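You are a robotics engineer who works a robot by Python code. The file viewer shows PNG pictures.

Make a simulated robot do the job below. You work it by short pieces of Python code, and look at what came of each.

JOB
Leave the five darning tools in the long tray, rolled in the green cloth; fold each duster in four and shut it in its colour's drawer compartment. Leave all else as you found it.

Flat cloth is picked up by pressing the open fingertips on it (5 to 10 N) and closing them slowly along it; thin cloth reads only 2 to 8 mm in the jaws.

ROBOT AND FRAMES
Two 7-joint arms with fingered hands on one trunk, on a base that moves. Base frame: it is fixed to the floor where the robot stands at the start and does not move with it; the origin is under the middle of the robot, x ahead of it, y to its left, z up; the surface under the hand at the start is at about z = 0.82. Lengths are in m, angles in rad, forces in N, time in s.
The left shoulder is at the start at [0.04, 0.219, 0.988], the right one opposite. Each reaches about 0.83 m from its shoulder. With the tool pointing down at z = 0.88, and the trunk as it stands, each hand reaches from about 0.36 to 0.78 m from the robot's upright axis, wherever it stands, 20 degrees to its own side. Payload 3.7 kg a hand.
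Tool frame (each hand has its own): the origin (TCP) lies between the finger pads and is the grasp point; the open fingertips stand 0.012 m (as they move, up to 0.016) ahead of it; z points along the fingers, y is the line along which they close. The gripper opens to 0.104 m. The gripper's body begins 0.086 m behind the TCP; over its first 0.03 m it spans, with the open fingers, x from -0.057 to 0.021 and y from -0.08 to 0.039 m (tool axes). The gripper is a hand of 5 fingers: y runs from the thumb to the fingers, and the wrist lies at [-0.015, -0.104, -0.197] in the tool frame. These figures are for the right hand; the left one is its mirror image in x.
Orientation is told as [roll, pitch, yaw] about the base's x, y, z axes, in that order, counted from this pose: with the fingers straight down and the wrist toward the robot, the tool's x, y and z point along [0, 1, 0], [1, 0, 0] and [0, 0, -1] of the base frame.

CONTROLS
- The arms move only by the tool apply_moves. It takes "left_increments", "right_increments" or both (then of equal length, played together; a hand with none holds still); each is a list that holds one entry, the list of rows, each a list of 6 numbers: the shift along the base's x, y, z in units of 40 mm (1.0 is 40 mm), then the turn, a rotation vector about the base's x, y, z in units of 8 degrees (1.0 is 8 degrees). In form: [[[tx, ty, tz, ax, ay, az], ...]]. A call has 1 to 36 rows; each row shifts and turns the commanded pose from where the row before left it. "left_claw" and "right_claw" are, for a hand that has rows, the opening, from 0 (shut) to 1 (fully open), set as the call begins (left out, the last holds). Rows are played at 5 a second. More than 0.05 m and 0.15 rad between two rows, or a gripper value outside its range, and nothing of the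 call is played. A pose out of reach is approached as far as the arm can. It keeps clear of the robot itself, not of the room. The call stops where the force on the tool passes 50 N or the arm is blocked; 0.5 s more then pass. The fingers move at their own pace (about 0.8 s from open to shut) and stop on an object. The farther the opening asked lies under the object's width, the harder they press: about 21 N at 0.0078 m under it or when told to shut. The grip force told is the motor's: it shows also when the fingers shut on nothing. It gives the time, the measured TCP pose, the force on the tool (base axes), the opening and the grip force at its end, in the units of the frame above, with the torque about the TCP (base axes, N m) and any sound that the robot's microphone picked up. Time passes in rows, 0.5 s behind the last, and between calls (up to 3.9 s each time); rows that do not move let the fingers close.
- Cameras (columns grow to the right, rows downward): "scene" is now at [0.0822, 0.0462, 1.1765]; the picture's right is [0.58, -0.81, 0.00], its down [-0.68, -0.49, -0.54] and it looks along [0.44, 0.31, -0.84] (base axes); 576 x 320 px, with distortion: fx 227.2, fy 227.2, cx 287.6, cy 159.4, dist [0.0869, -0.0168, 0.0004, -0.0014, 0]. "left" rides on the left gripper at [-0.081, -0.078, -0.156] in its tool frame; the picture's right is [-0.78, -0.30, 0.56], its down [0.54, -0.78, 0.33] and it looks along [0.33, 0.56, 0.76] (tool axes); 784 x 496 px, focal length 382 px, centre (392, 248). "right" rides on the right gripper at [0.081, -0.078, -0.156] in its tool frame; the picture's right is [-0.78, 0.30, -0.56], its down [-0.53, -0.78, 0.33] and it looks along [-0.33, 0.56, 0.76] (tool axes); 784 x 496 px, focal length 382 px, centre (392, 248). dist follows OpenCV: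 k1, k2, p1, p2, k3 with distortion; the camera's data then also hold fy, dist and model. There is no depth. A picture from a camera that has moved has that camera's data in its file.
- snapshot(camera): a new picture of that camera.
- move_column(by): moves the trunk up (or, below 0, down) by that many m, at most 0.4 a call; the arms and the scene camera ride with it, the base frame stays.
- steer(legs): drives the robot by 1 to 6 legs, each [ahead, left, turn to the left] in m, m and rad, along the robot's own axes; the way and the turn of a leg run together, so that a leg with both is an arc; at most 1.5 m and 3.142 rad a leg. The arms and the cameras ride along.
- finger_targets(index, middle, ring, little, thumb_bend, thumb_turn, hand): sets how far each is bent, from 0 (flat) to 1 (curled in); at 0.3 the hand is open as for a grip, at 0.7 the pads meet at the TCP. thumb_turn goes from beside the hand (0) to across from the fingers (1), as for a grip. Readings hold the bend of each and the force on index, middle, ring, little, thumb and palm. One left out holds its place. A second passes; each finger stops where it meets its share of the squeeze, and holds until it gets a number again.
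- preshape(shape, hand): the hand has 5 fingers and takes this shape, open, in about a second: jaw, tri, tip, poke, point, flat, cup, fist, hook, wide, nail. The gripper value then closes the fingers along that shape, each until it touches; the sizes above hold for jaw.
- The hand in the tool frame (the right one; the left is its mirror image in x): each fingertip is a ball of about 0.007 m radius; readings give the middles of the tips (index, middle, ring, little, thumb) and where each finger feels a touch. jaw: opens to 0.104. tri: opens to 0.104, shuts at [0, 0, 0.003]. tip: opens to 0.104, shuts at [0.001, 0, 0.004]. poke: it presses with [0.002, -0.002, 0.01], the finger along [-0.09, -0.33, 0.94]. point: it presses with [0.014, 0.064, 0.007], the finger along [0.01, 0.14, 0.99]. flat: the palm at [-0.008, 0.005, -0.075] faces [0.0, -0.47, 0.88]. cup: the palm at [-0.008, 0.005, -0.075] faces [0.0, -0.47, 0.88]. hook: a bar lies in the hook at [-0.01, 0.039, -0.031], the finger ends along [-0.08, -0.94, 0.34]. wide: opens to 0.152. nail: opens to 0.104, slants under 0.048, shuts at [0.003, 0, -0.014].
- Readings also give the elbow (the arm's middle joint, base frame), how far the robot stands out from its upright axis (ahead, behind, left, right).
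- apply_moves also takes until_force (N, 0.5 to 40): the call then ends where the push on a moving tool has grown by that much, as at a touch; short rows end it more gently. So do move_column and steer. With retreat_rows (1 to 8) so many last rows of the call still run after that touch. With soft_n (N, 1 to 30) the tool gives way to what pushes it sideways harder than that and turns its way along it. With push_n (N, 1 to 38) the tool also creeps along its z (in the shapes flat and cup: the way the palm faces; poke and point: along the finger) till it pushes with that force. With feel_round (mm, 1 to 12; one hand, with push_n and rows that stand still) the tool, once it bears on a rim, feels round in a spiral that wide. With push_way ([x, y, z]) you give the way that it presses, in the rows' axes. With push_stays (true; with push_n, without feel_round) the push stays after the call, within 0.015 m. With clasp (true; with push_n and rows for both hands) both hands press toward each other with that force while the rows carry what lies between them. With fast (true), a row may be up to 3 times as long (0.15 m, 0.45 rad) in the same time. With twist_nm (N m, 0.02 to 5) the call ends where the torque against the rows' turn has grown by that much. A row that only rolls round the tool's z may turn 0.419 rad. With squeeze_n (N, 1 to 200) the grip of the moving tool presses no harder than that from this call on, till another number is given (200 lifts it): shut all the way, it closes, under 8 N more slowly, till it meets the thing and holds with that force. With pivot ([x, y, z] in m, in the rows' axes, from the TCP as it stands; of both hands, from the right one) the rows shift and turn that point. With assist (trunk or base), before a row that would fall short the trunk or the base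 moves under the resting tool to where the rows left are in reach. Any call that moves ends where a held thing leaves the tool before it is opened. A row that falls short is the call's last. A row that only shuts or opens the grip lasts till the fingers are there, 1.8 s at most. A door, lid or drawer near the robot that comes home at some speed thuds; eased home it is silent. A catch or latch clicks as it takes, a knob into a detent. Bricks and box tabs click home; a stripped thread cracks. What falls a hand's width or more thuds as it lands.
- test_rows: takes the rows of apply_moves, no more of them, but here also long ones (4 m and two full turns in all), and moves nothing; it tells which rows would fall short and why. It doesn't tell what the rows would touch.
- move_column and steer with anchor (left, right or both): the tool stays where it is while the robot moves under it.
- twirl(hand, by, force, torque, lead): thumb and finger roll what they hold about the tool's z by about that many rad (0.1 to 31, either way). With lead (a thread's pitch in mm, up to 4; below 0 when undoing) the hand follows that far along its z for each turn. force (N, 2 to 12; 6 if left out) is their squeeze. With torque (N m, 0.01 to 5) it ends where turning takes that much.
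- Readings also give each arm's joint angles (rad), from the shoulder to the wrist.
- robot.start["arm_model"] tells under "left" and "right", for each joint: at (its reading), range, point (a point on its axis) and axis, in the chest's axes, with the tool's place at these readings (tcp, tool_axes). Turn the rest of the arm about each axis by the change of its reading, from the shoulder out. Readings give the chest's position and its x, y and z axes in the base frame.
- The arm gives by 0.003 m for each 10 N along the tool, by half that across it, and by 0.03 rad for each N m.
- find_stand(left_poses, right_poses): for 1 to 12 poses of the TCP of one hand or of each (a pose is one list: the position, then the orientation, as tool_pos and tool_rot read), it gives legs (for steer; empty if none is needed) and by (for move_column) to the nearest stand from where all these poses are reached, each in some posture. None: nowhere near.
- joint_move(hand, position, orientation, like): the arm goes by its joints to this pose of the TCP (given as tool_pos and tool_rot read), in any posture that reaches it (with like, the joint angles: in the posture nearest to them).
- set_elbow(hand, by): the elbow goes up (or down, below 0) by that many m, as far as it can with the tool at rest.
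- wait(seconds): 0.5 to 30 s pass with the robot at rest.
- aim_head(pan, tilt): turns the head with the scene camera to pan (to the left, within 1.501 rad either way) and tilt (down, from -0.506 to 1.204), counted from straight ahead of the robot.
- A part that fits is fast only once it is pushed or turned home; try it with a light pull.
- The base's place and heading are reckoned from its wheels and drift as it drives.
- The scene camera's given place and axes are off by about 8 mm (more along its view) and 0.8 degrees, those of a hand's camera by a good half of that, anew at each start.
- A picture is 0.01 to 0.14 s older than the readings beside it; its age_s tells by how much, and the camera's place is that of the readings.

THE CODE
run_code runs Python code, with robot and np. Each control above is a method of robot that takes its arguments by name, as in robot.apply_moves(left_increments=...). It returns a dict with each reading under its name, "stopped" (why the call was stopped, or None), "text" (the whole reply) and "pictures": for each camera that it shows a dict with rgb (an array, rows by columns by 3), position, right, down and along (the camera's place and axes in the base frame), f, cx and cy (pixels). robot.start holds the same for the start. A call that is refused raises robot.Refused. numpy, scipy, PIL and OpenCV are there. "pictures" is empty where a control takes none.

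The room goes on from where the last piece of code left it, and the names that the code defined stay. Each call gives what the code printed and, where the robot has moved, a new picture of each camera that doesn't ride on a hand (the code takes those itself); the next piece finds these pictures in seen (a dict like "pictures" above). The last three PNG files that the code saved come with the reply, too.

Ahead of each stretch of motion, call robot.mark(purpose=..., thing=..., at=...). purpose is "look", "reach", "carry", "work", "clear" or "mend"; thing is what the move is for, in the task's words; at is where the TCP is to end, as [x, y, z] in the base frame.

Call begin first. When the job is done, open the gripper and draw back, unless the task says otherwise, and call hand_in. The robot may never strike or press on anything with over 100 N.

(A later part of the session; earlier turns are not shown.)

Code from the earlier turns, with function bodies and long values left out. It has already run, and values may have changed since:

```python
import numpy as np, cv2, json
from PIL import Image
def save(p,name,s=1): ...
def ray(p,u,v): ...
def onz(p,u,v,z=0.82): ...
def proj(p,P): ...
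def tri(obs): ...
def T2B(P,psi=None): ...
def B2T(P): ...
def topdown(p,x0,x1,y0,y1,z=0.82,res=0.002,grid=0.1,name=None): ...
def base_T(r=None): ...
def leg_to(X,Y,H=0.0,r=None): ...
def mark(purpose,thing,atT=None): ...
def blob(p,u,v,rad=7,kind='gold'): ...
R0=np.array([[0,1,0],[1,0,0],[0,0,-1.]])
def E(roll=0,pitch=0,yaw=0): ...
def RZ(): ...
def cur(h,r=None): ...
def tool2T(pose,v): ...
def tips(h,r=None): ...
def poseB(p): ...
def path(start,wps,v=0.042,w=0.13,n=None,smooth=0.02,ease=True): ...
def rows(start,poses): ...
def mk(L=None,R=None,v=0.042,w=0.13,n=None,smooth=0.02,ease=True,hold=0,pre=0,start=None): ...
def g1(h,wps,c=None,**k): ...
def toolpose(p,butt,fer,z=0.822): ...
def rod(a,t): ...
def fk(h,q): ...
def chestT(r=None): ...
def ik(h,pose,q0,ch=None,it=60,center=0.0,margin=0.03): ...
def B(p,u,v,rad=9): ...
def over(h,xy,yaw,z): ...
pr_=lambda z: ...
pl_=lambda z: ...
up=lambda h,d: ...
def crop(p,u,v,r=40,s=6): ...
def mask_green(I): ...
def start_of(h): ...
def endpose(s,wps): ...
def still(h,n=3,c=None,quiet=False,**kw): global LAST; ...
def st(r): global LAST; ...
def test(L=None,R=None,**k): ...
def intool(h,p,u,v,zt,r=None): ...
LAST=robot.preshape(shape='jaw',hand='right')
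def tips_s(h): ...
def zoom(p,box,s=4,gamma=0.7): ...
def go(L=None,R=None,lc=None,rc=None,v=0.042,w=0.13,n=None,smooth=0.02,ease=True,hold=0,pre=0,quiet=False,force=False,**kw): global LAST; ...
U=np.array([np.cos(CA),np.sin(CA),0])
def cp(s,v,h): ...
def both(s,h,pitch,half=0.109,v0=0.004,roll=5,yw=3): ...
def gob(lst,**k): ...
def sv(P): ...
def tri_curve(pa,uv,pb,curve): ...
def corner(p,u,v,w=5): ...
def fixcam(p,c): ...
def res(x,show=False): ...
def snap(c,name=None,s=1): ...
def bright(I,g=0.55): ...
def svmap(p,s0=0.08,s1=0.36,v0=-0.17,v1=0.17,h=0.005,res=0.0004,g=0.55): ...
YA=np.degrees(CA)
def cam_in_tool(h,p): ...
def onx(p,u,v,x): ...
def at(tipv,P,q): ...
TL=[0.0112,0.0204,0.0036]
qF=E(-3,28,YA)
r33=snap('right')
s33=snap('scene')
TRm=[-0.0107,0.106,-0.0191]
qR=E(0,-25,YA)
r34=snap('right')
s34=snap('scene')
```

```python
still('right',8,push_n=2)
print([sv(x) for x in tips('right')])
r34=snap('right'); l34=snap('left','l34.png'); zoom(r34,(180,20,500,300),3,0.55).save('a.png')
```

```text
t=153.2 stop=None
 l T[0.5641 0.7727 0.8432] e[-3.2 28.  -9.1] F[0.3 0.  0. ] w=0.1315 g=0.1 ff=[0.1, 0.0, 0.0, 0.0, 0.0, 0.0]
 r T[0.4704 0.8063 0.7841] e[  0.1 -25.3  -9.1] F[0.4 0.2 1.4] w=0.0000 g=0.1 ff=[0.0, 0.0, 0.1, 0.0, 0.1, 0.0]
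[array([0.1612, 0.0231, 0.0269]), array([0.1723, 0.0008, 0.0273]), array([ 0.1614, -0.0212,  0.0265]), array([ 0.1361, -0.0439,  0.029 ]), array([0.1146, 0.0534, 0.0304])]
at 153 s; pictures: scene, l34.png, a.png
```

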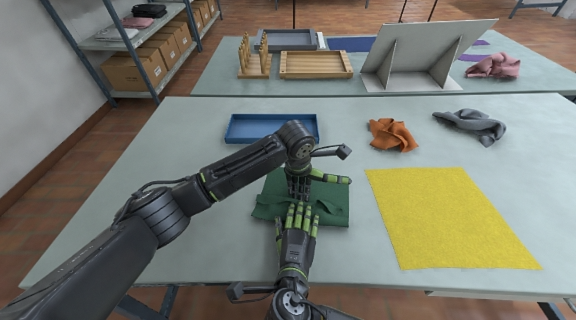

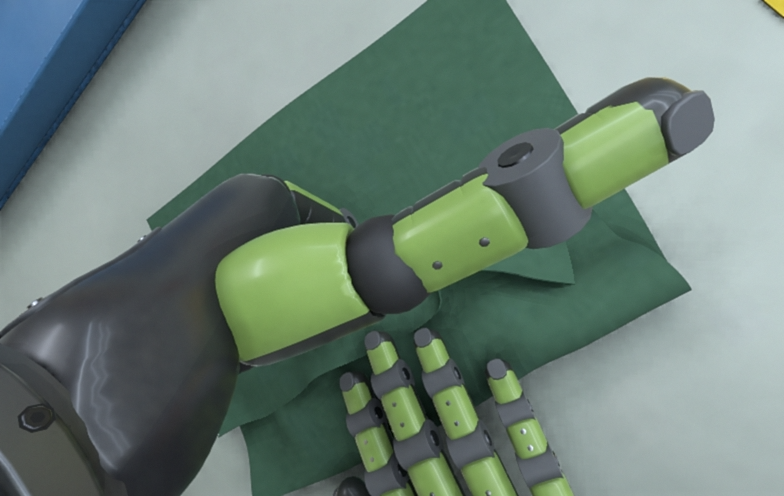

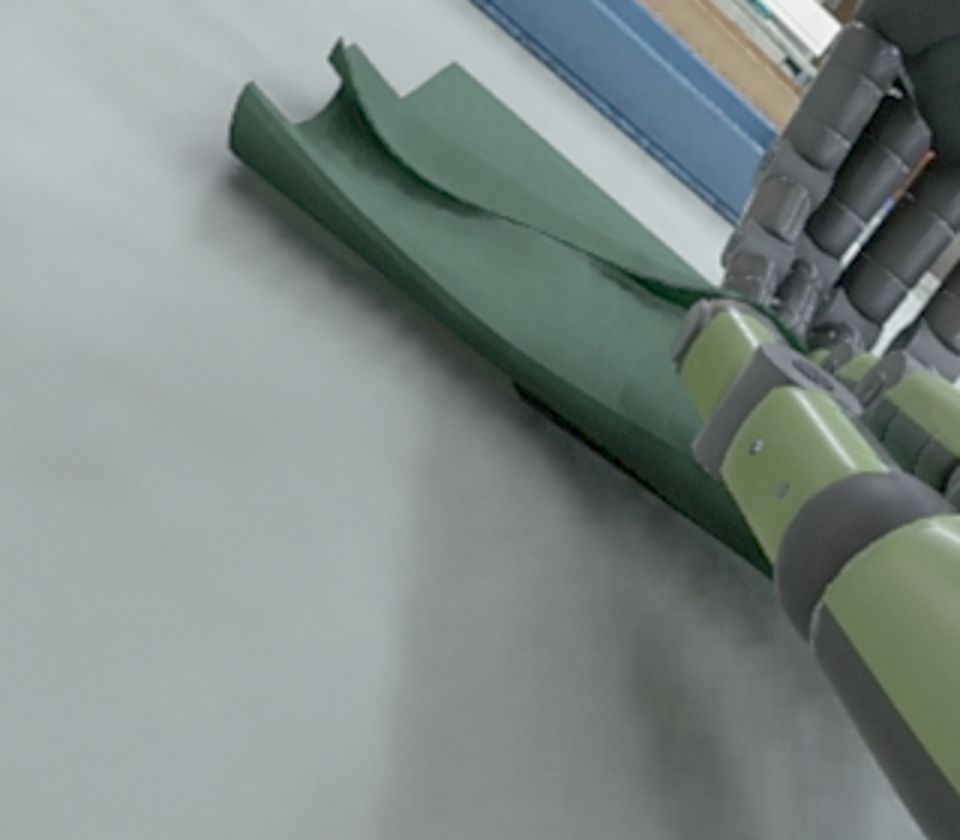

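```python
def rollstep(d,df,dz=0.0,v=0.004):
    p,q=start_of('right'); pl,ql=start_of('left')
    go(R=[(p+U*d+[0,0,dz],q)],L=[(pl+U*df,ql)],v=v,hold=2)
    print([np.round(sv(x),4) for x in tips('right')[:3]],np.round(sv(tips('left')[1]),4))
mark('work','green cloth',cur('right')[0]+U*0.02)
rollstep(0.02,0.009,-0.0005)
r35=snap('right'); l35=snap('left','l35.png'); zoom(r35,(180,20,500,300),3,0.55).save('a.png'); s35=snap('scene'); zoom(s35,(220,130,400,260),6,0.6).save('c.png')
```

```text
t=155.5 stop=None
 l T[0.5719 0.7708 0.8426] e[-3.2 28.  -9.1] F[ 0.2  0.2 -0.5] w=0.1315 g=0.1 ff=[0.0, 0.0, 0.0, 0.0, 0.1, 0.0]
 r T[0.4898 0.802  0.7834] e[  0.1 -25.3  -9.1] F[ 0.   0.4 -0.1] w=0.0000 g=0.1 ff=[0.0, 0.0, 0.0, 0.0, 0.0, 0.1]
[array([0.1807, 0.0226, 0.0273]), array([ 0.1922, -0.0002,  0.0265]), array([ 0.1814, -0.0223,  0.0257])] [0.2065 0.0035 0.0093]
at 156 s; pictures: scene, l35.png, a.png, c.png
```

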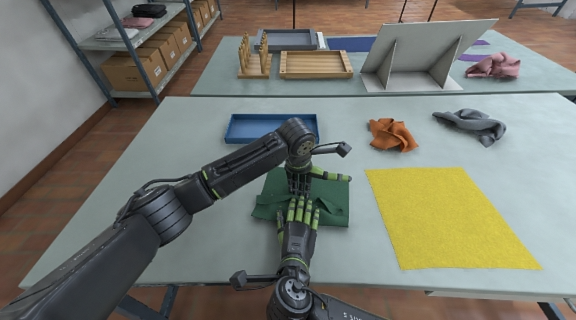

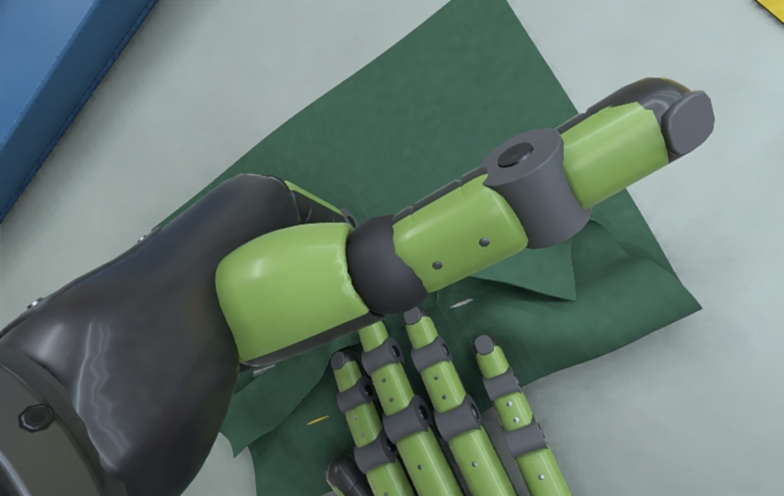

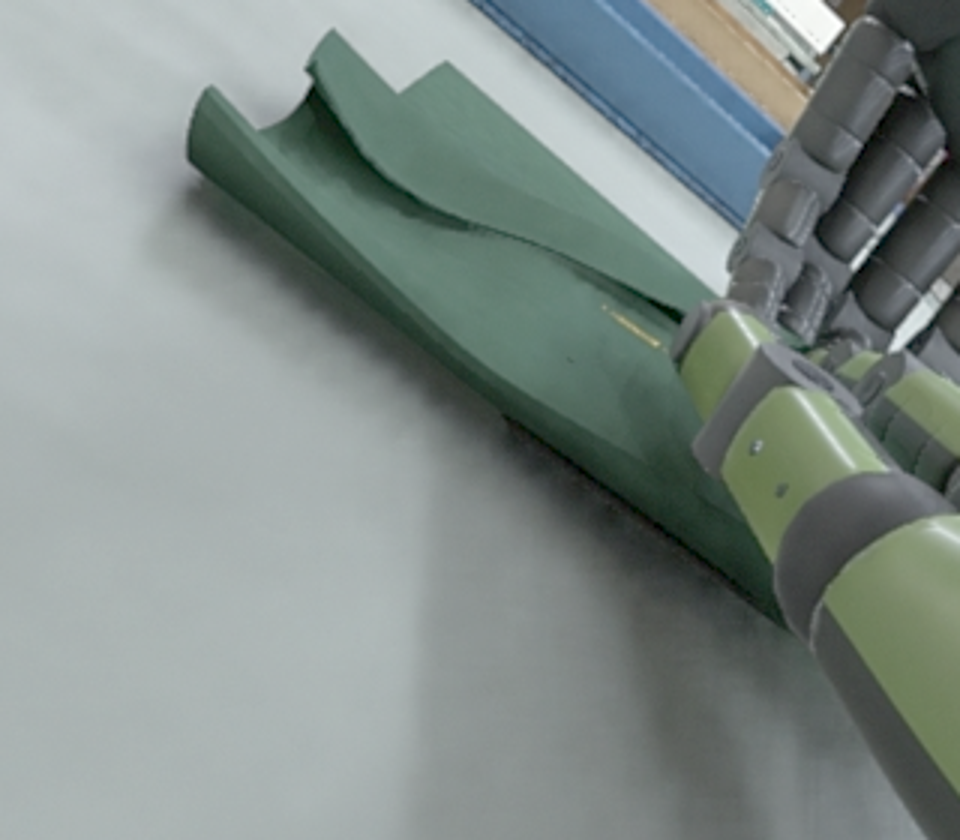

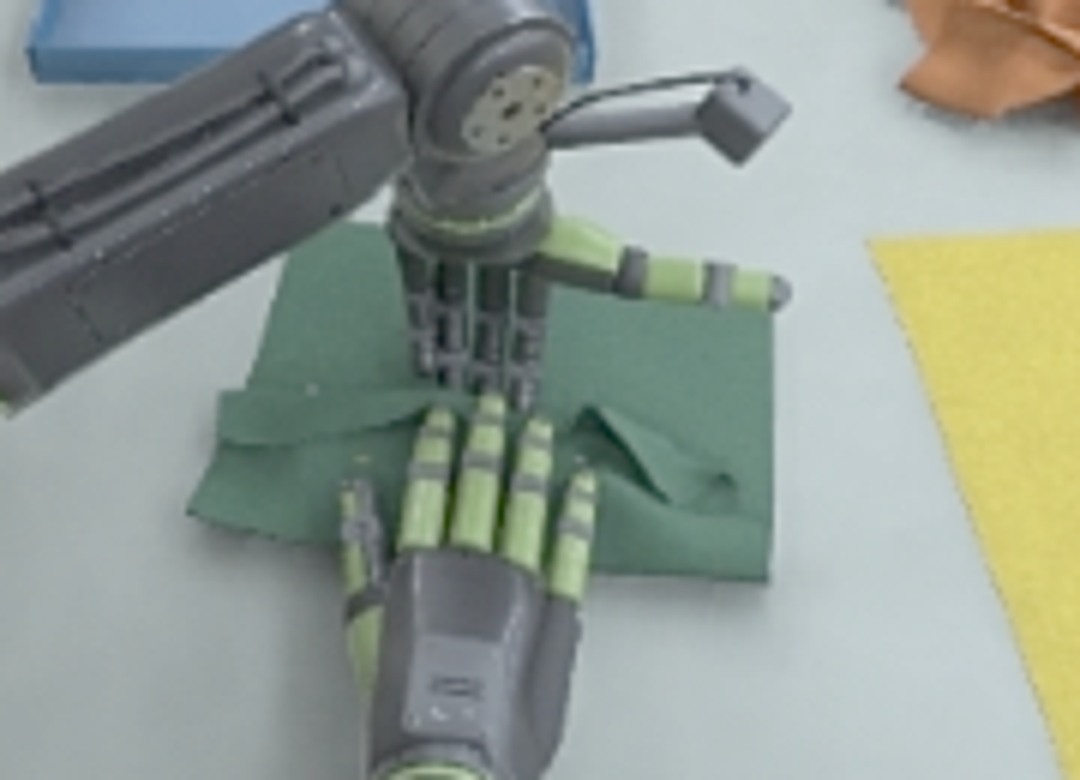

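```python
zoom(l35,(200,330,400,496),5,0.55).save('a.png'); zoom(l35,(420,190,720,420),4,0.55).save('b.png')
print(sv(B2T(onz(l35,262,369,0.828))),sv(B2T(onz(s35,220+312/6,130+388/6,0.828))),sv(B2T(onz(l35,318,420,0.836))),sv(B2T(onz(l35,461,303,0.836))))
svmap(s35,h=0.008).save('c.png')
```

```text
[0.2    0.0851 0.008 ] [0.204  0.0881 0.008 ] [0.1602 0.0606 0.016 ] [ 0.1782 -0.0417  0.016 ]
at 156 s; pictures: a.png, b.png, c.png
```

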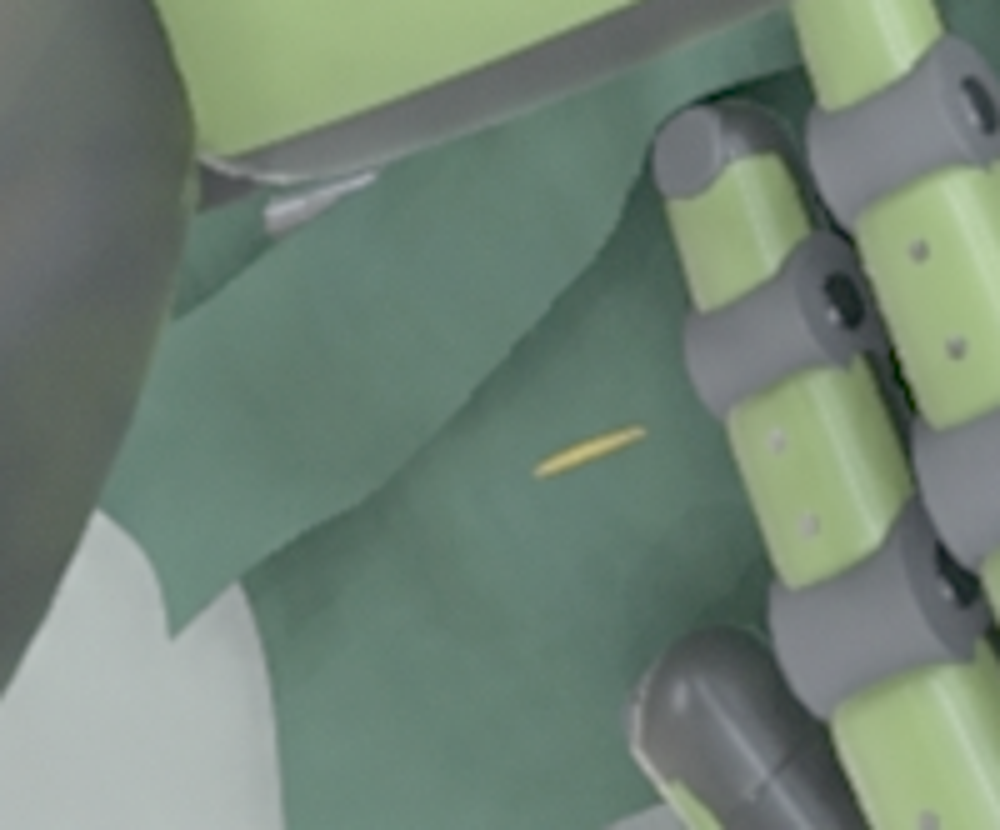

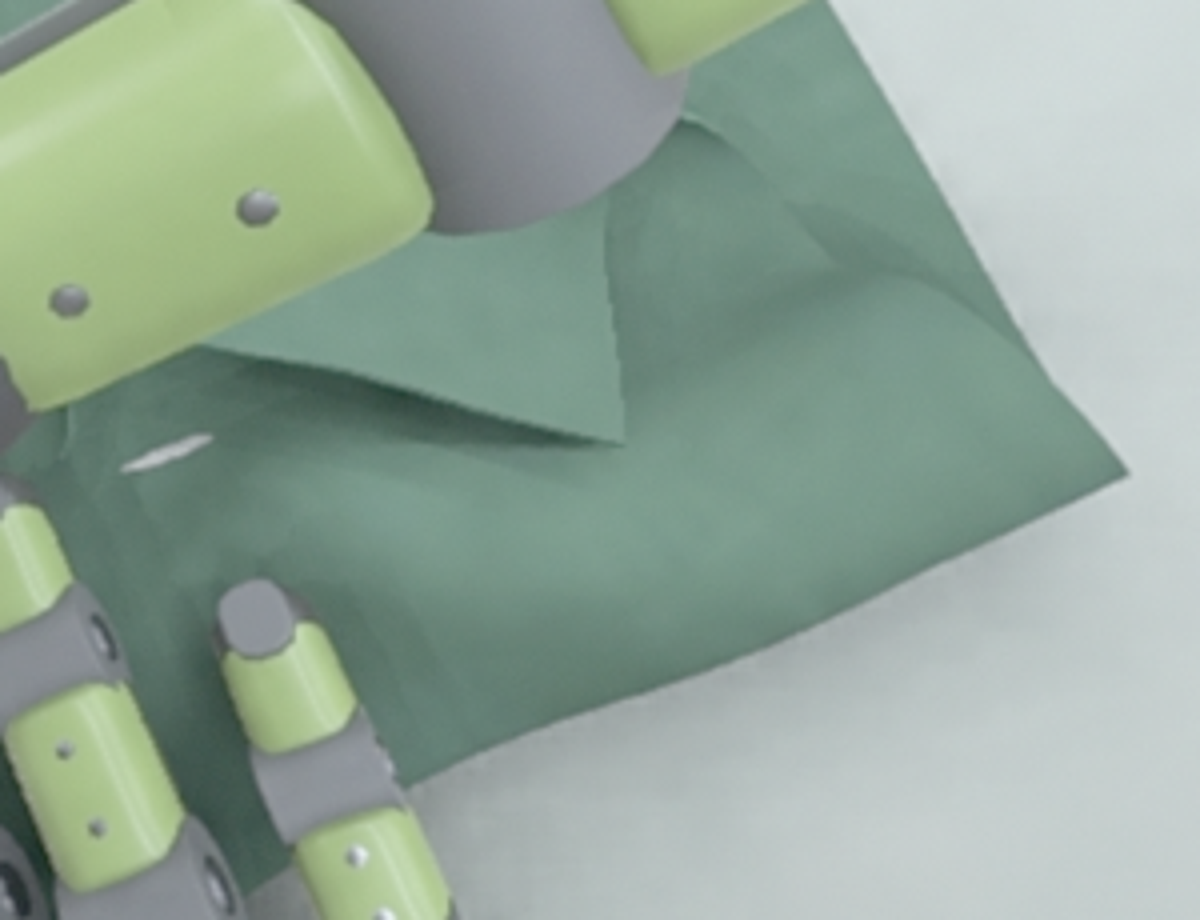

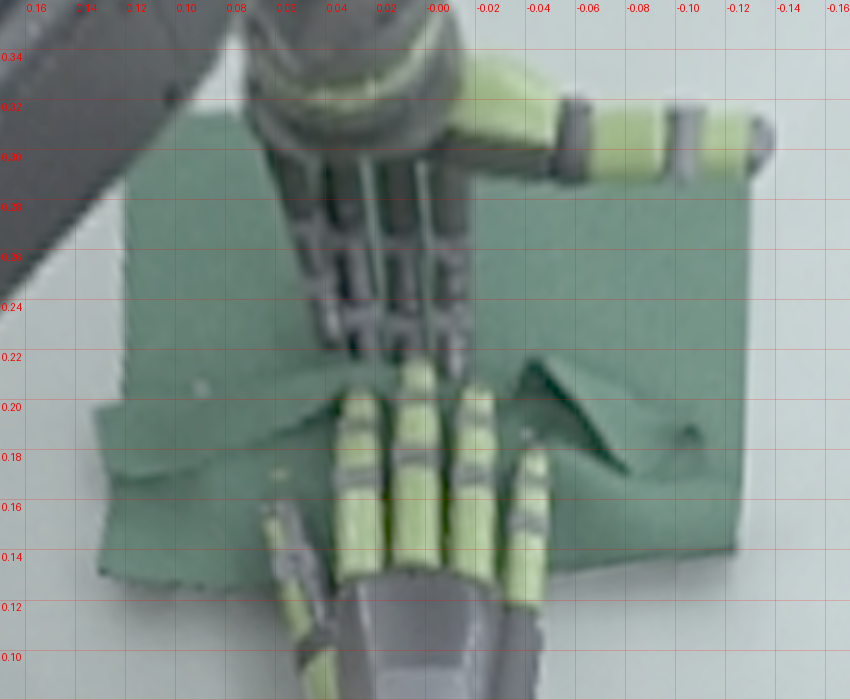

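```python
mark('mend','green cloth',cp(0.22,0.11,0.07))
p,q=start_of('left')
go(L=[(p+U*0.012+[0,0,0.03],None),(cp(0.215,0.115,0.085),E(-5,22,YA-3))],v=0.03,quiet=True)
st(robot.preshape(shape='jaw',hand='left'))
st(robot.wait(seconds=2.0)); print(LAST['left_bend'])
l36=snap('left'); bright(Image.fromarray(l36['rgb']),0.6).resize((1568,992),Image.BICUBIC).save('a.png'); s36=snap('scene'); zoom(s36,(220,130,400,260),6,0.6).save('c.png')
```

```text
t=159.1 stop=None
 l T[0.6159 0.8874 0.9034] e[ -5.2  21.9 -12. ] F[-0.3 -0.1  0.2] w=0.1029 g=0.1 ff=[0.0, 0.1, 0.1, 0.1, 0.0, 0.0]
 r T[0.4897 0.8025 0.7833] e[  0.  -25.3  -9.1] F[ 0.4 -0.2 -0.3] w=0.0000 g=0.0 ff=[0.1, 0.1, 0.0, 0.0, 0.0, 0.0]
t=161.1 stop=None
 l T[0.6159 0.8874 0.9034] e[ -5.2  22.  -11.9] F[-0.1 -0.1  0.1] w=0.0977 g=0.0 ff=[0.0, 0.0, 0.0, 0.0, 0.1, 0.1]
 r T[0.4897 0.8025 0.7833] e[  0.  -25.3  -9.1] F[-0.  -0.   0.1] w=0.0000 g=0.0 ff=[0.0, 0.0, 0.0, 0.0, 0.0, 0.0]
[0.33, 0.3, 0.3, 0.31, 0.34, 0.97]
at 162 s; pictures: scene, a.png, c.png
```

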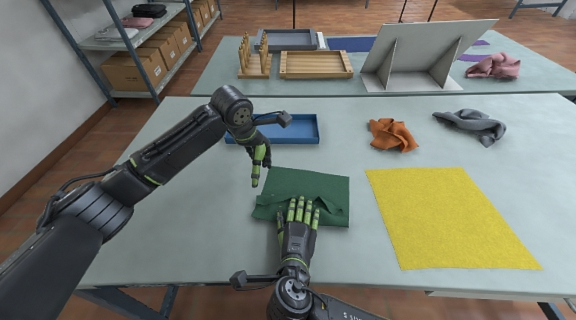

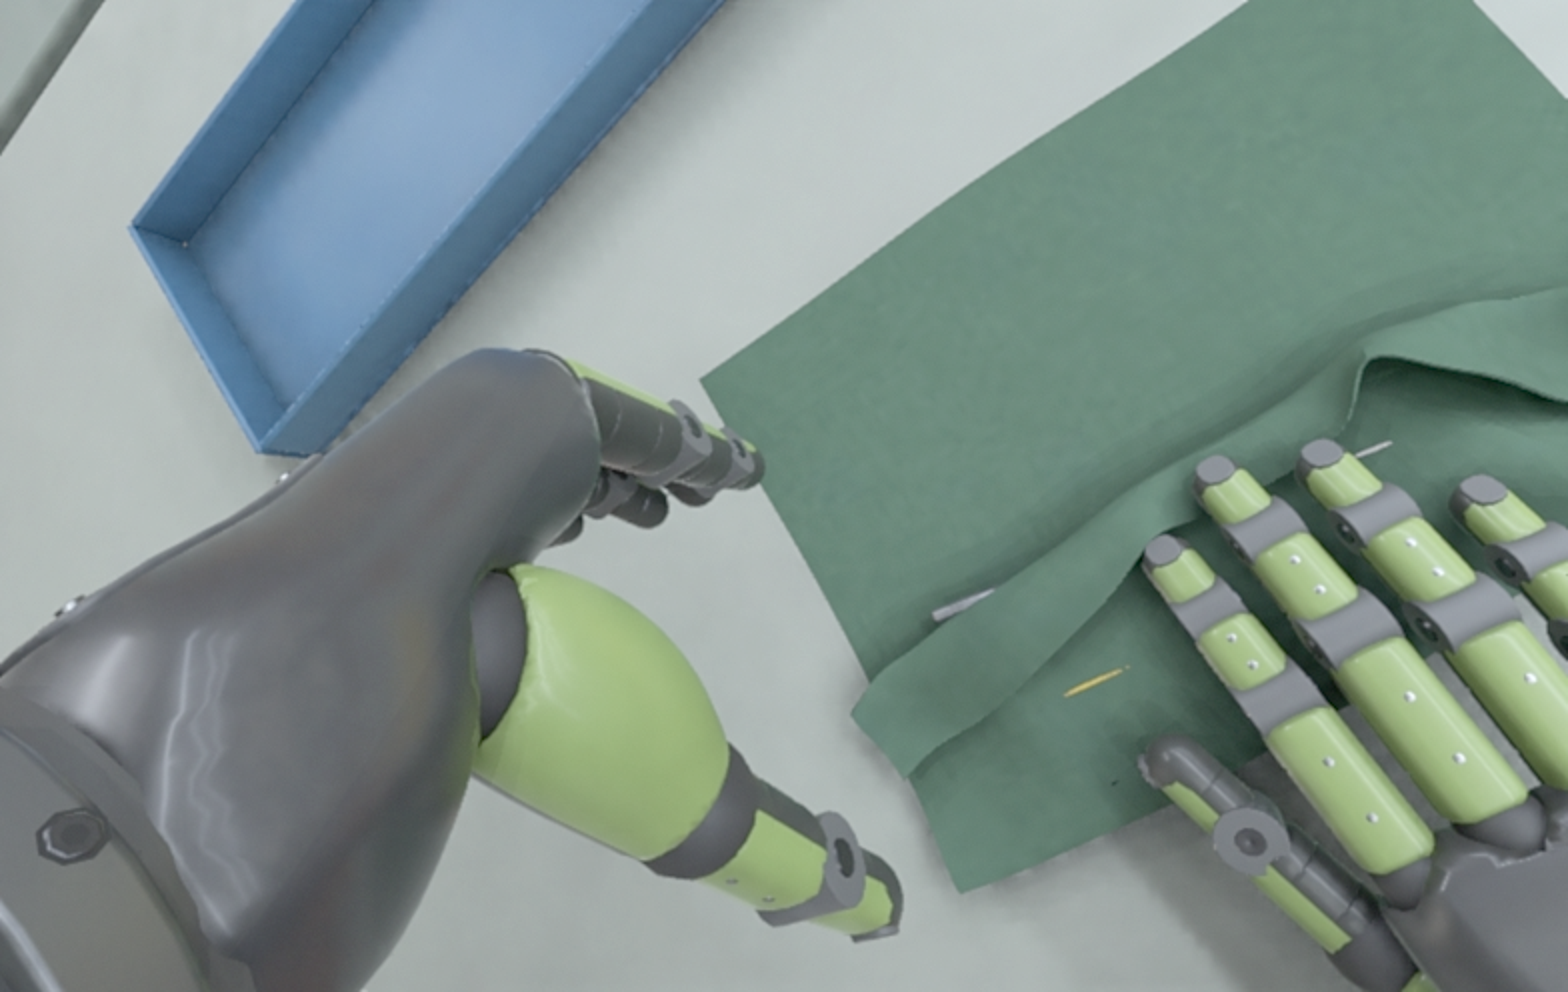

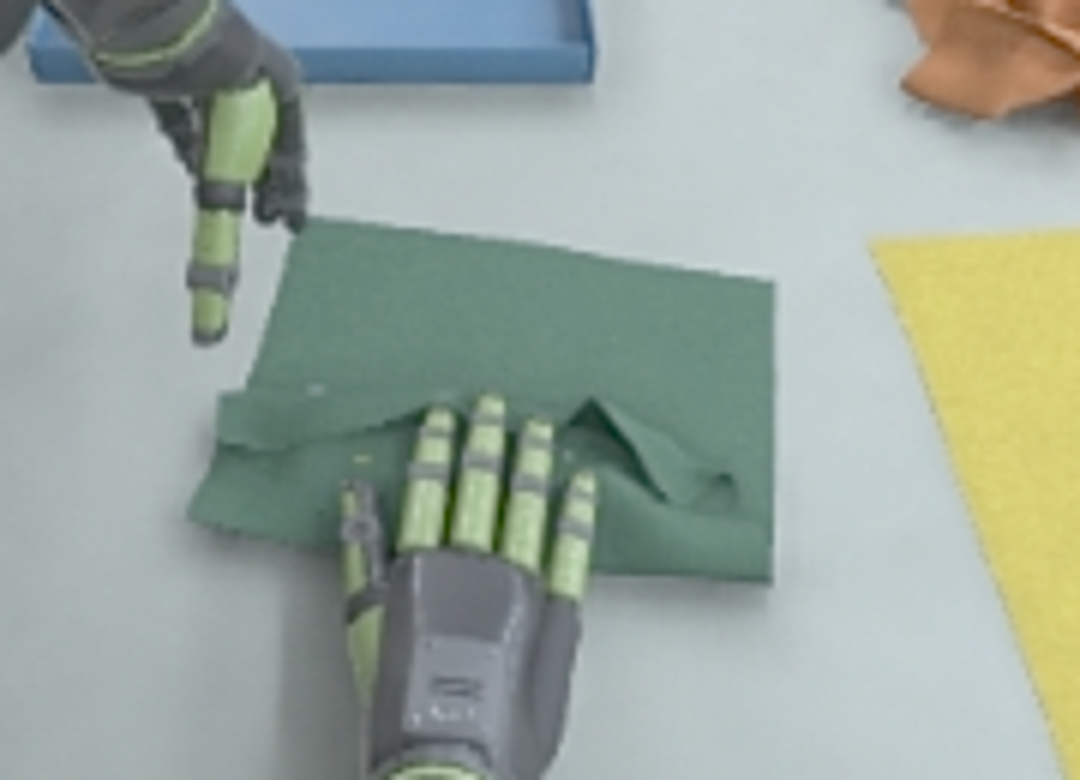

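```python
mark('mend','green cloth',cp(0.18,-0.12,0.075))
p,q=start_of('right')
go(R=[(p-U*0.01+[0,0,0.05],None),(cp(0.13,-0.13,0.09),E(0,-10,YA+35)),(cp(0.18,-0.135,0.085),E(0,0,YA+80))],L=[(cp(0.185,0.135,0.085),E(0,0,YA-80))],lc=0.3,quiet=True)
robot.preshape(shape='jaw',hand='right')
st(robot.wait(seconds=2.0)); print(LAST['right_bend'])
l37=snap('left'); r37=snap('right'); bright(Image.fromarray(l37['rgb']),0.6).resize((1568,992),Image.BICUBIC).save('a.png'); bright(Image.fromarray(r37['rgb']),0.55).resize((1568,992),Image.BICUBIC).save('b.png'); s37=snap('scene'); zoom(s37,(220,130,400,260),6,0.6).save('c.png')
```

```text
t=169.1 stop=None
 l T[0.5904 0.9131 0.9037] e[ -0.3   0.1 -88.9] F[-0.2  0.  -0.1] w=0.0317 g=0.0 ff=[0.1, 0.1, 0.0, 0.0, 0.0, 0.1]
 r T[0.5409 0.6457 0.9053] e[ 0.3  0.2 71. ] F[ 0.1 -0.1  0.1] w=0.1040 g=0.1 ff=[0.1, 0.0, 0.0, 0.1, 0.1, 0.0]
[0.3, 0.3, 0.3, 0.3, 0.3, 0.97]
at 169 s; pictures: scene, a.png, b.png, c.png
```

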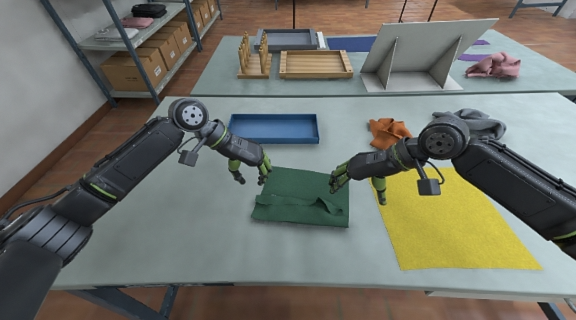

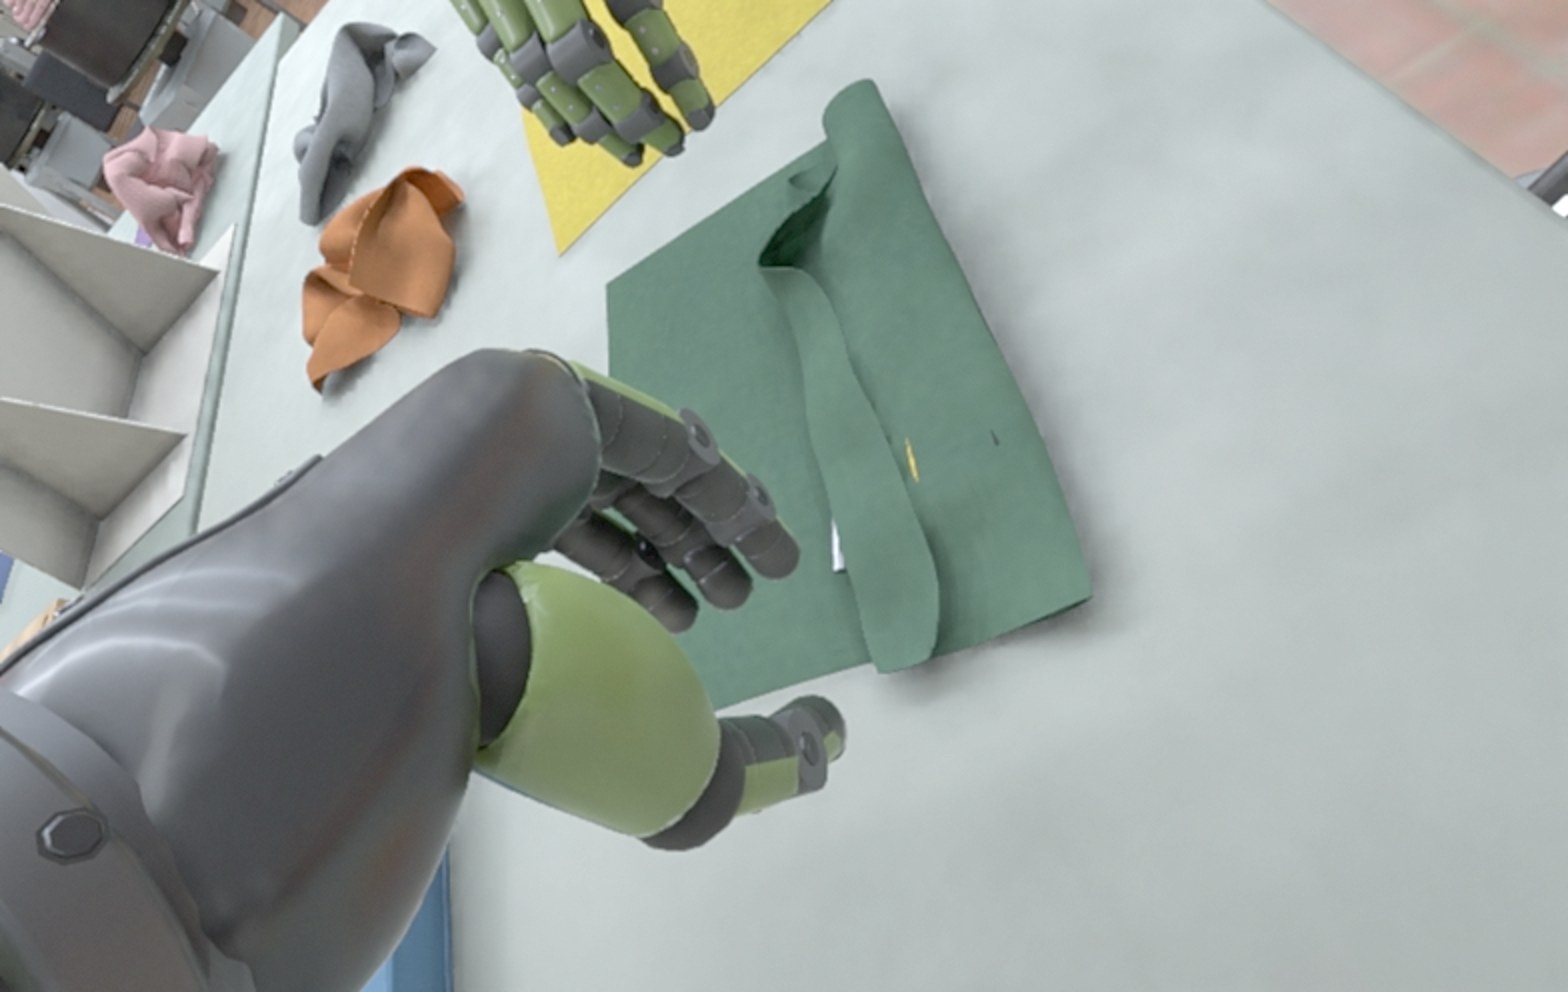

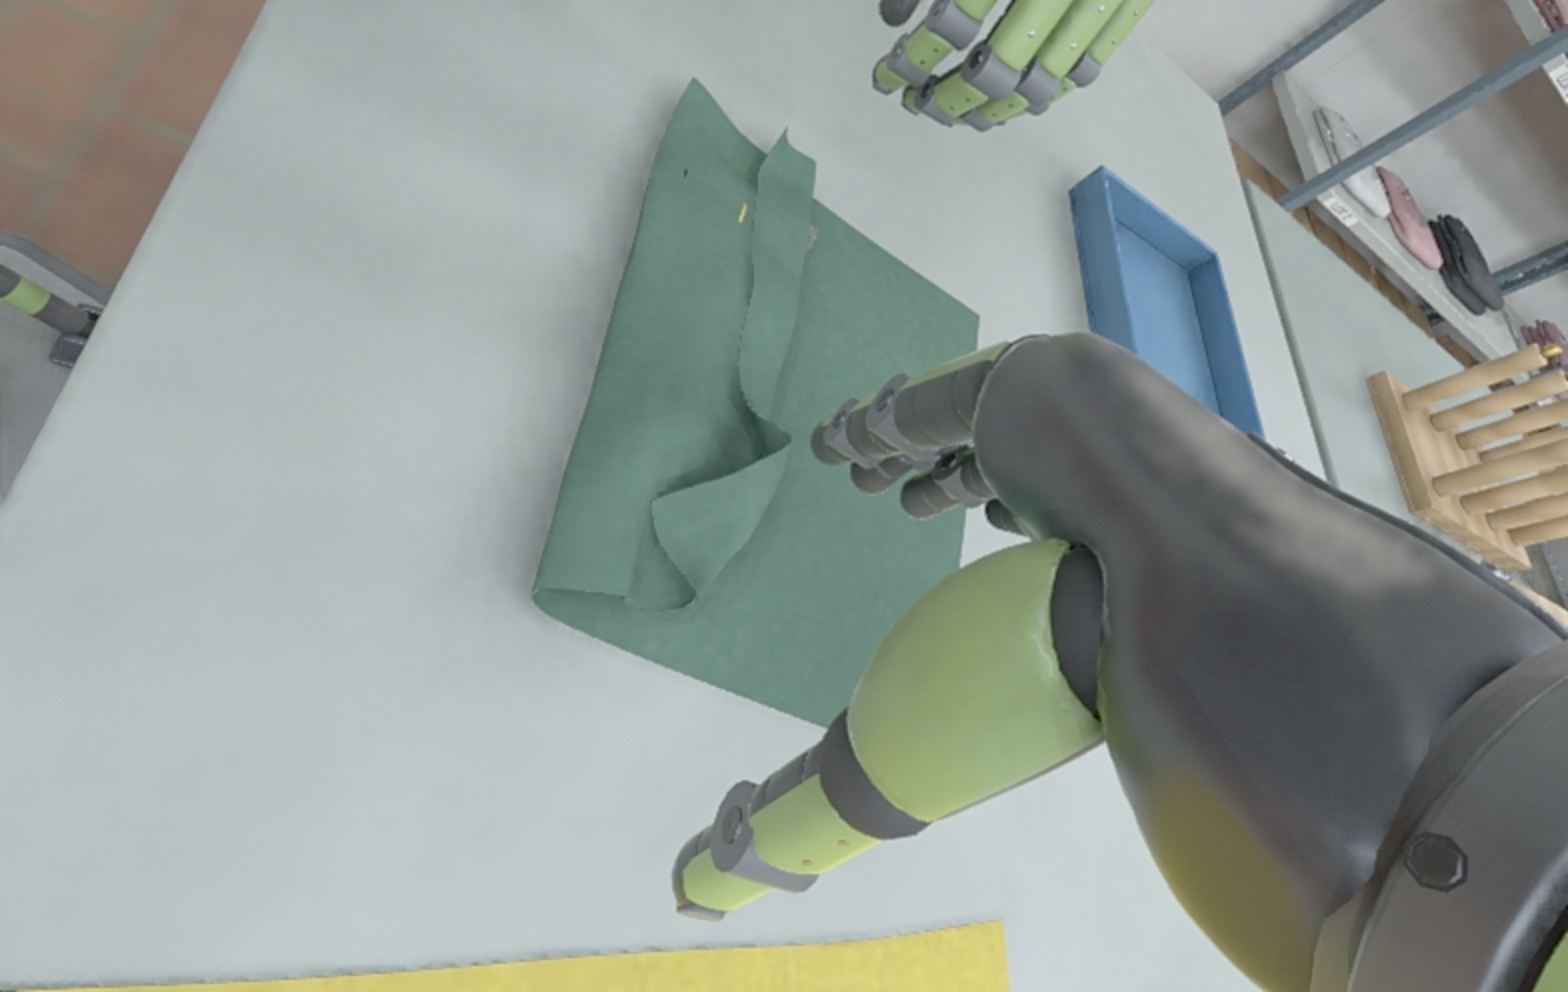

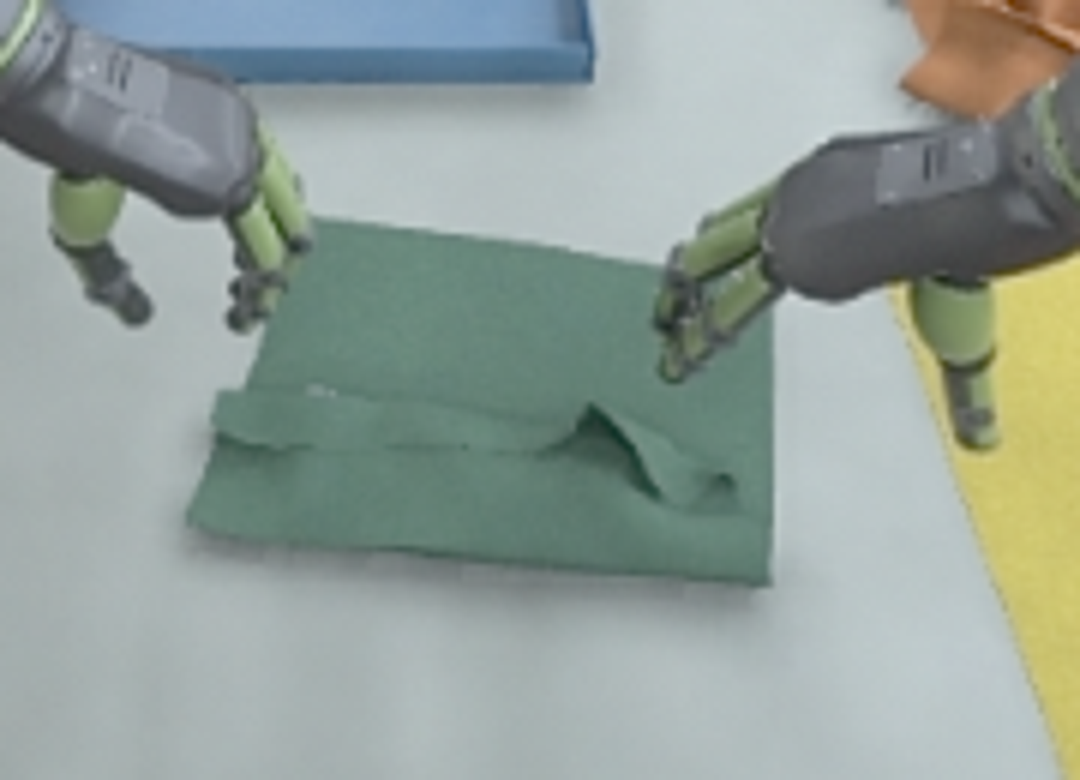

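```python
def S6(u,v,x0=220,y0=130): return (x0+u/6-0.42,y0+v/6-0.42)
H=lambda u,v:(u/2-0.25,v/2-0.25)
for k,o in dict(Lcorner=[(l37,*H(932,655)),(r37,*H(786,129)),(s37,*S6(215,437))],Lcrease=[(l37,*H(880,672)),(r37,*H(815,161)),(s37,*S6(218,394))],arch=[(l37,*H(758,264)),(r37,*H(790,440)),(s37,*S6(592,402))],
  Rcorner=[(l37,*H(826,190)),(r37,*H(652,503)),(s37,*S6(660,497))],Rridge=[(l37,*H(790,181)),(r37,*H(694,600)),(s37,*S6(728,475))],rearL=[(l37,*H(1091,598)),(r37,*H(694,79)),(s37,*S6(187,522))],rearR=[(l37,*H(868,80)),(r37,*H(533,595)),(s37,*S6(772,583))],yel=[(l37,*H(911,460)),(r37,*H(742,213))],blk=[(l37,*H(995,437)),(r37,*H(686,173))],wt=[(l37,*H(838,570)),(r37,*H(812,228))]).items():
    X,e=tri(o); X2,e2=tri(o[:2]); print(k,sv(B2T(X)),e,sv(B2T(X2)),e2)
print('far',sv(B2T(onz(l37,*H(607,285),0.8215))),sv(B2T(onz(r37,*H(980,316),0.8215))))
```

```text
Lcorner [0.1716 0.131  0.0145] [0.0031, 0.003, 0.0053] [0.1727 0.1338 0.0164] [0.0004, 0.0004]
Lcrease [0.193  0.1323 0.012 ] [0.0003, 0.0003, 0.0005] [0.1932 0.1324 0.0122] [0.0, 0.0]
arch [ 0.1998 -0.0432  0.0306] [0.0015, 0.0013, 0.0027] [ 0.1988 -0.0432  0.0296] [0.0001, 0.0001]
Rcorner [ 0.1651 -0.0789  0.0128] [0.0016, 0.006, 0.0046] [ 0.1636 -0.0805  0.0109] [0.0036, 0.0036]
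Rridge [ 0.1862 -0.1074  0.0078] [0.0019, 0.0012, 0.003] [ 0.1852 -0.1074  0.0064] [0.0004, 0.0004]
rearL [0.1244 0.1297 0.0111] [0.0014, 0.0008, 0.0019] [0.1241 0.1311 0.011 ] [0.0, 0.0]
rearR [ 0.1333 -0.1257  0.0141] [0.0002, 0.0029, 0.0027] [ 0.1323 -0.1269  0.0129] [0.0013, 0.0013]
yel [0.1626 0.0665 0.015 ] [0.0003, 0.0003] [0.1626 0.0665 0.015 ] [0.0003, 0.0003]
blk [0.1339 0.0707 0.0131] [0.0, 0.0] [0.1339 0.0707 0.0131] [0.0, 0.0]
wt [0.2011 0.092  0.0093] [0.0005, 0.0005] [0.2011 0.092  0.0093] [0.0005, 0.0005]
far [ 0.3084 -0.1283  0.0015] [0.3218 0.1198 0.0015]
at 169 s; pictures: none, as the robot has not moved
```

```python
qLs=E(0,0,YA-82); qRs=E(0,0,YA+82)
mark('reach','green cloth',cp(0.176,-0.106,0.016))
go(L=[(cp(0.180,0.125,0.04),qLs),(cp(0.180,0.125,0.0155),qLs)],R=[(cp(0.176,-0.107,0.04),qRs),(cp(0.176,-0.107,0.016),qRs)],lc=0.26,rc=0.30,v=0.016)
print([np.round(sv(x),3) for x in tips('left')[[0,1,4]]],[np.round(sv(x),3) for x in tips('right')[[0,1,4]]])
mark('work','green cloth',cp(0.176,-0.096,0.015))
go(L=[(cp(0.181,0.113,0.0145),qLs)],R=[(cp(0.177,-0.096,0.015),qRs)],lc=0,rc=0,n=4,hold=3,squeeze_n=15)
l38=snap('left'); r38=snap('right'); zoom(l38,(300,180,560,400),4,0.55).save('a.png'); zoom(r38,(230,180,490,400),4,0.55).save('b.png')
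```

```text
t=171.0 stop=None
 l T[0.5833 0.9053 0.8341] e[ -0.1   0.1 -90.9] F[-0.2  0.5  0.1] w=0.0252 g=0.0 ff=[0.0, 0.0, 0.1, 0.0, 0.0, 0.0]
 r T[0.5421 0.6732 0.8356] e[ 0.   0.3 72.8] F[-0.2 -0.4  1. ] w=0.0282 g=0.1 ff=[0.0, 0.0, 0.0, 0.1, 0.0, 0.0]
[array([0.177, 0.105, 0.01 ]), array([0.195, 0.109, 0.01 ]), array([0.178, 0.149, 0.011])] [array([ 0.173, -0.086,  0.011]), array([ 0.191, -0.088,  0.012]), array([ 0.173, -0.132,  0.012])]
t=172.9 stop=None
 l T[0.5837 0.8944 0.8337] e[ -0.1   0.1 -90.9] F[-0.1  0.4  1.6] w=0.0004 g=15.2 ff=[0.1, 0.0, 0.0, 0.0, 0.0, 0.1]
 r T[0.5449 0.6844 0.8343] e[ 0.   0.3 72.8] F[-0.2  0.1  0.1] w=0.0000 g=15.0 ff=[0.1, 0.0, 0.0, 0.1, 0.1, 0.0]
at 173 s; pictures: scene, a.png, b.png
```

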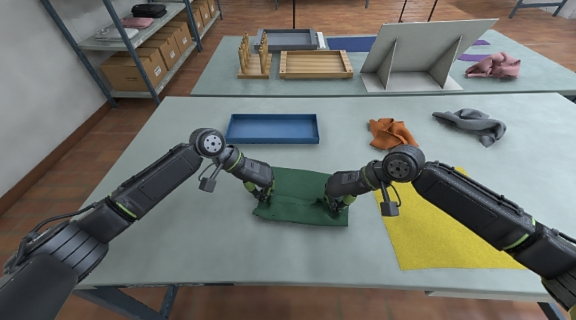

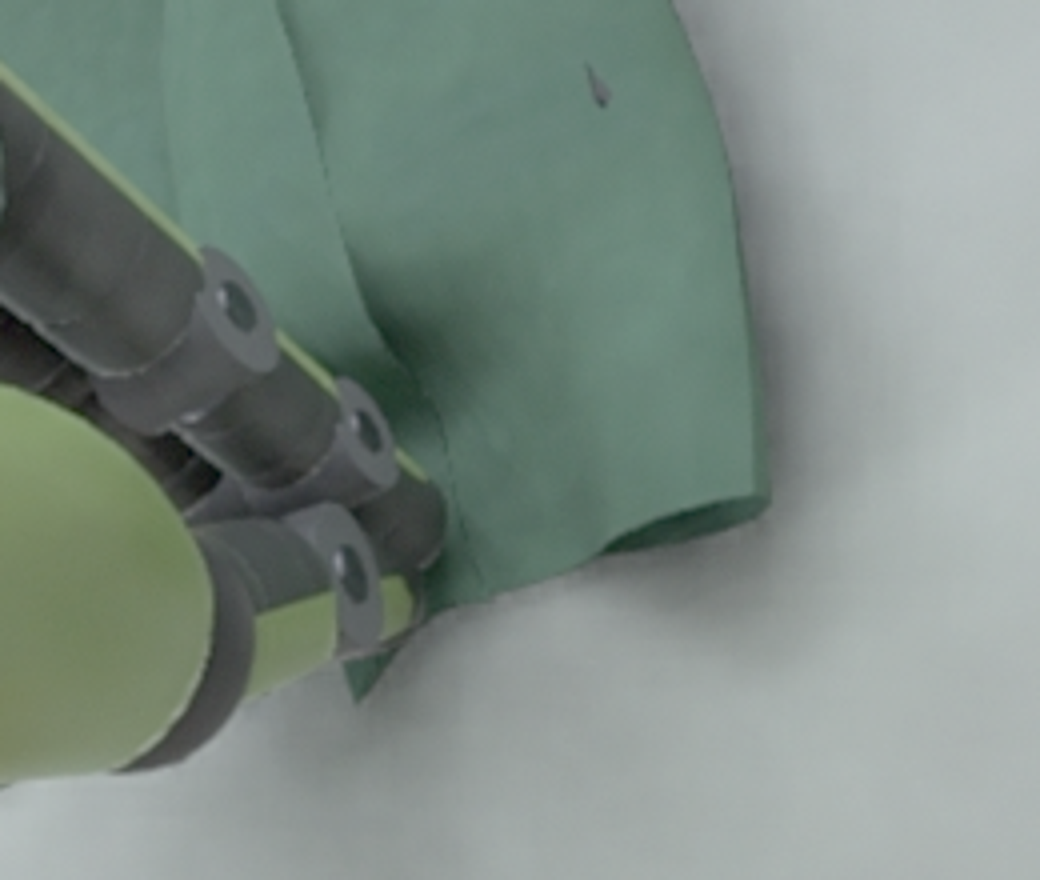

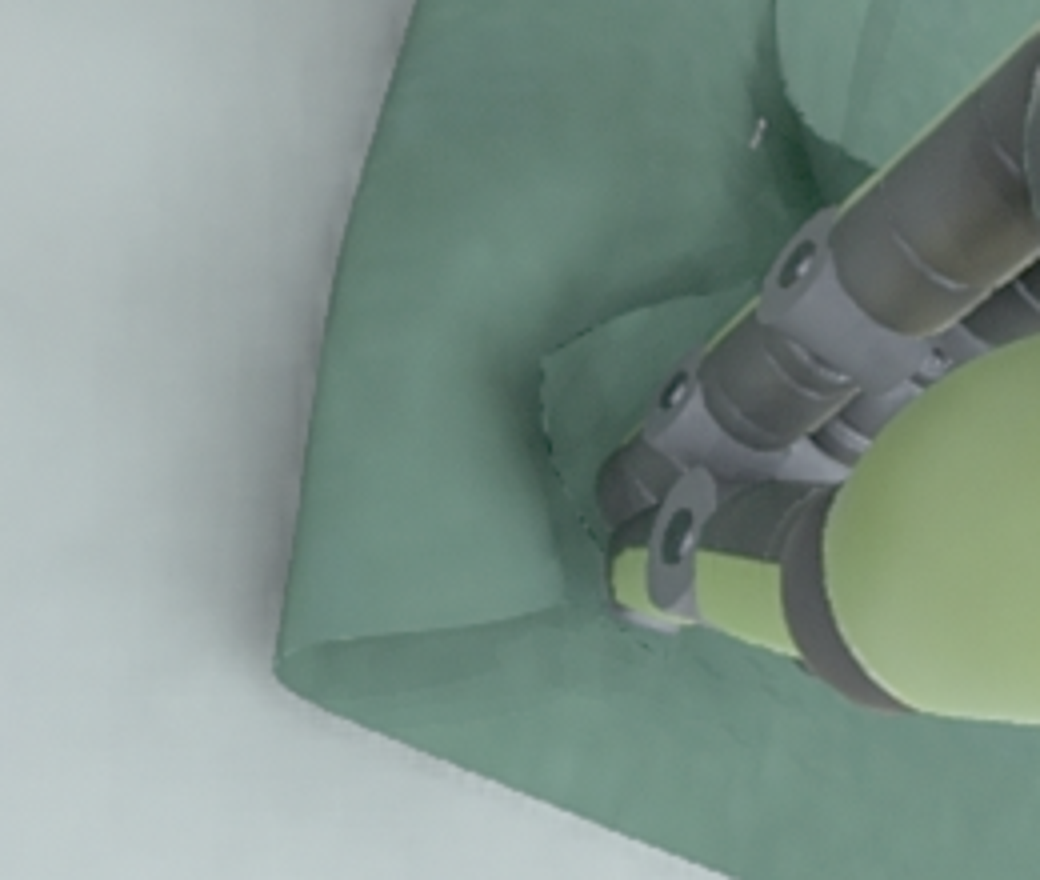

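```python
go(L=[(cp(0.178,0.113,0.04),qLs)],R=[(cp(0.174,-0.096,0.04),qRs)],v=0.012,squeeze_n=20)
l39=snap('left'); r39=snap('right'); zoom(l39,(300,140,600,400),4,0.55).save('a.png'); zoom(r39,(200,140,500,400),4,0.55).save('b.png')
```

```text
t=176.7 stop=None
 l T[0.5818 0.8929 0.86  ] e[ -0.1   0.1 -90.9] F[ 0.3 -0.3 -0.1] w=0.0004 g=20.2 ff=[0.0, 0.0, 0.1, 0.0, 0.0, 0.0]
 r T[0.5406 0.6844 0.8597] e[ 0.   0.3 72.8] F[0.6 0.4 0.4] w=0.0000 g=20.0 ff=[0.0, 0.1, 0.0, 0.1, 0.0, 0.0]
at 177 s; pictures: scene, a.png, b.png
```

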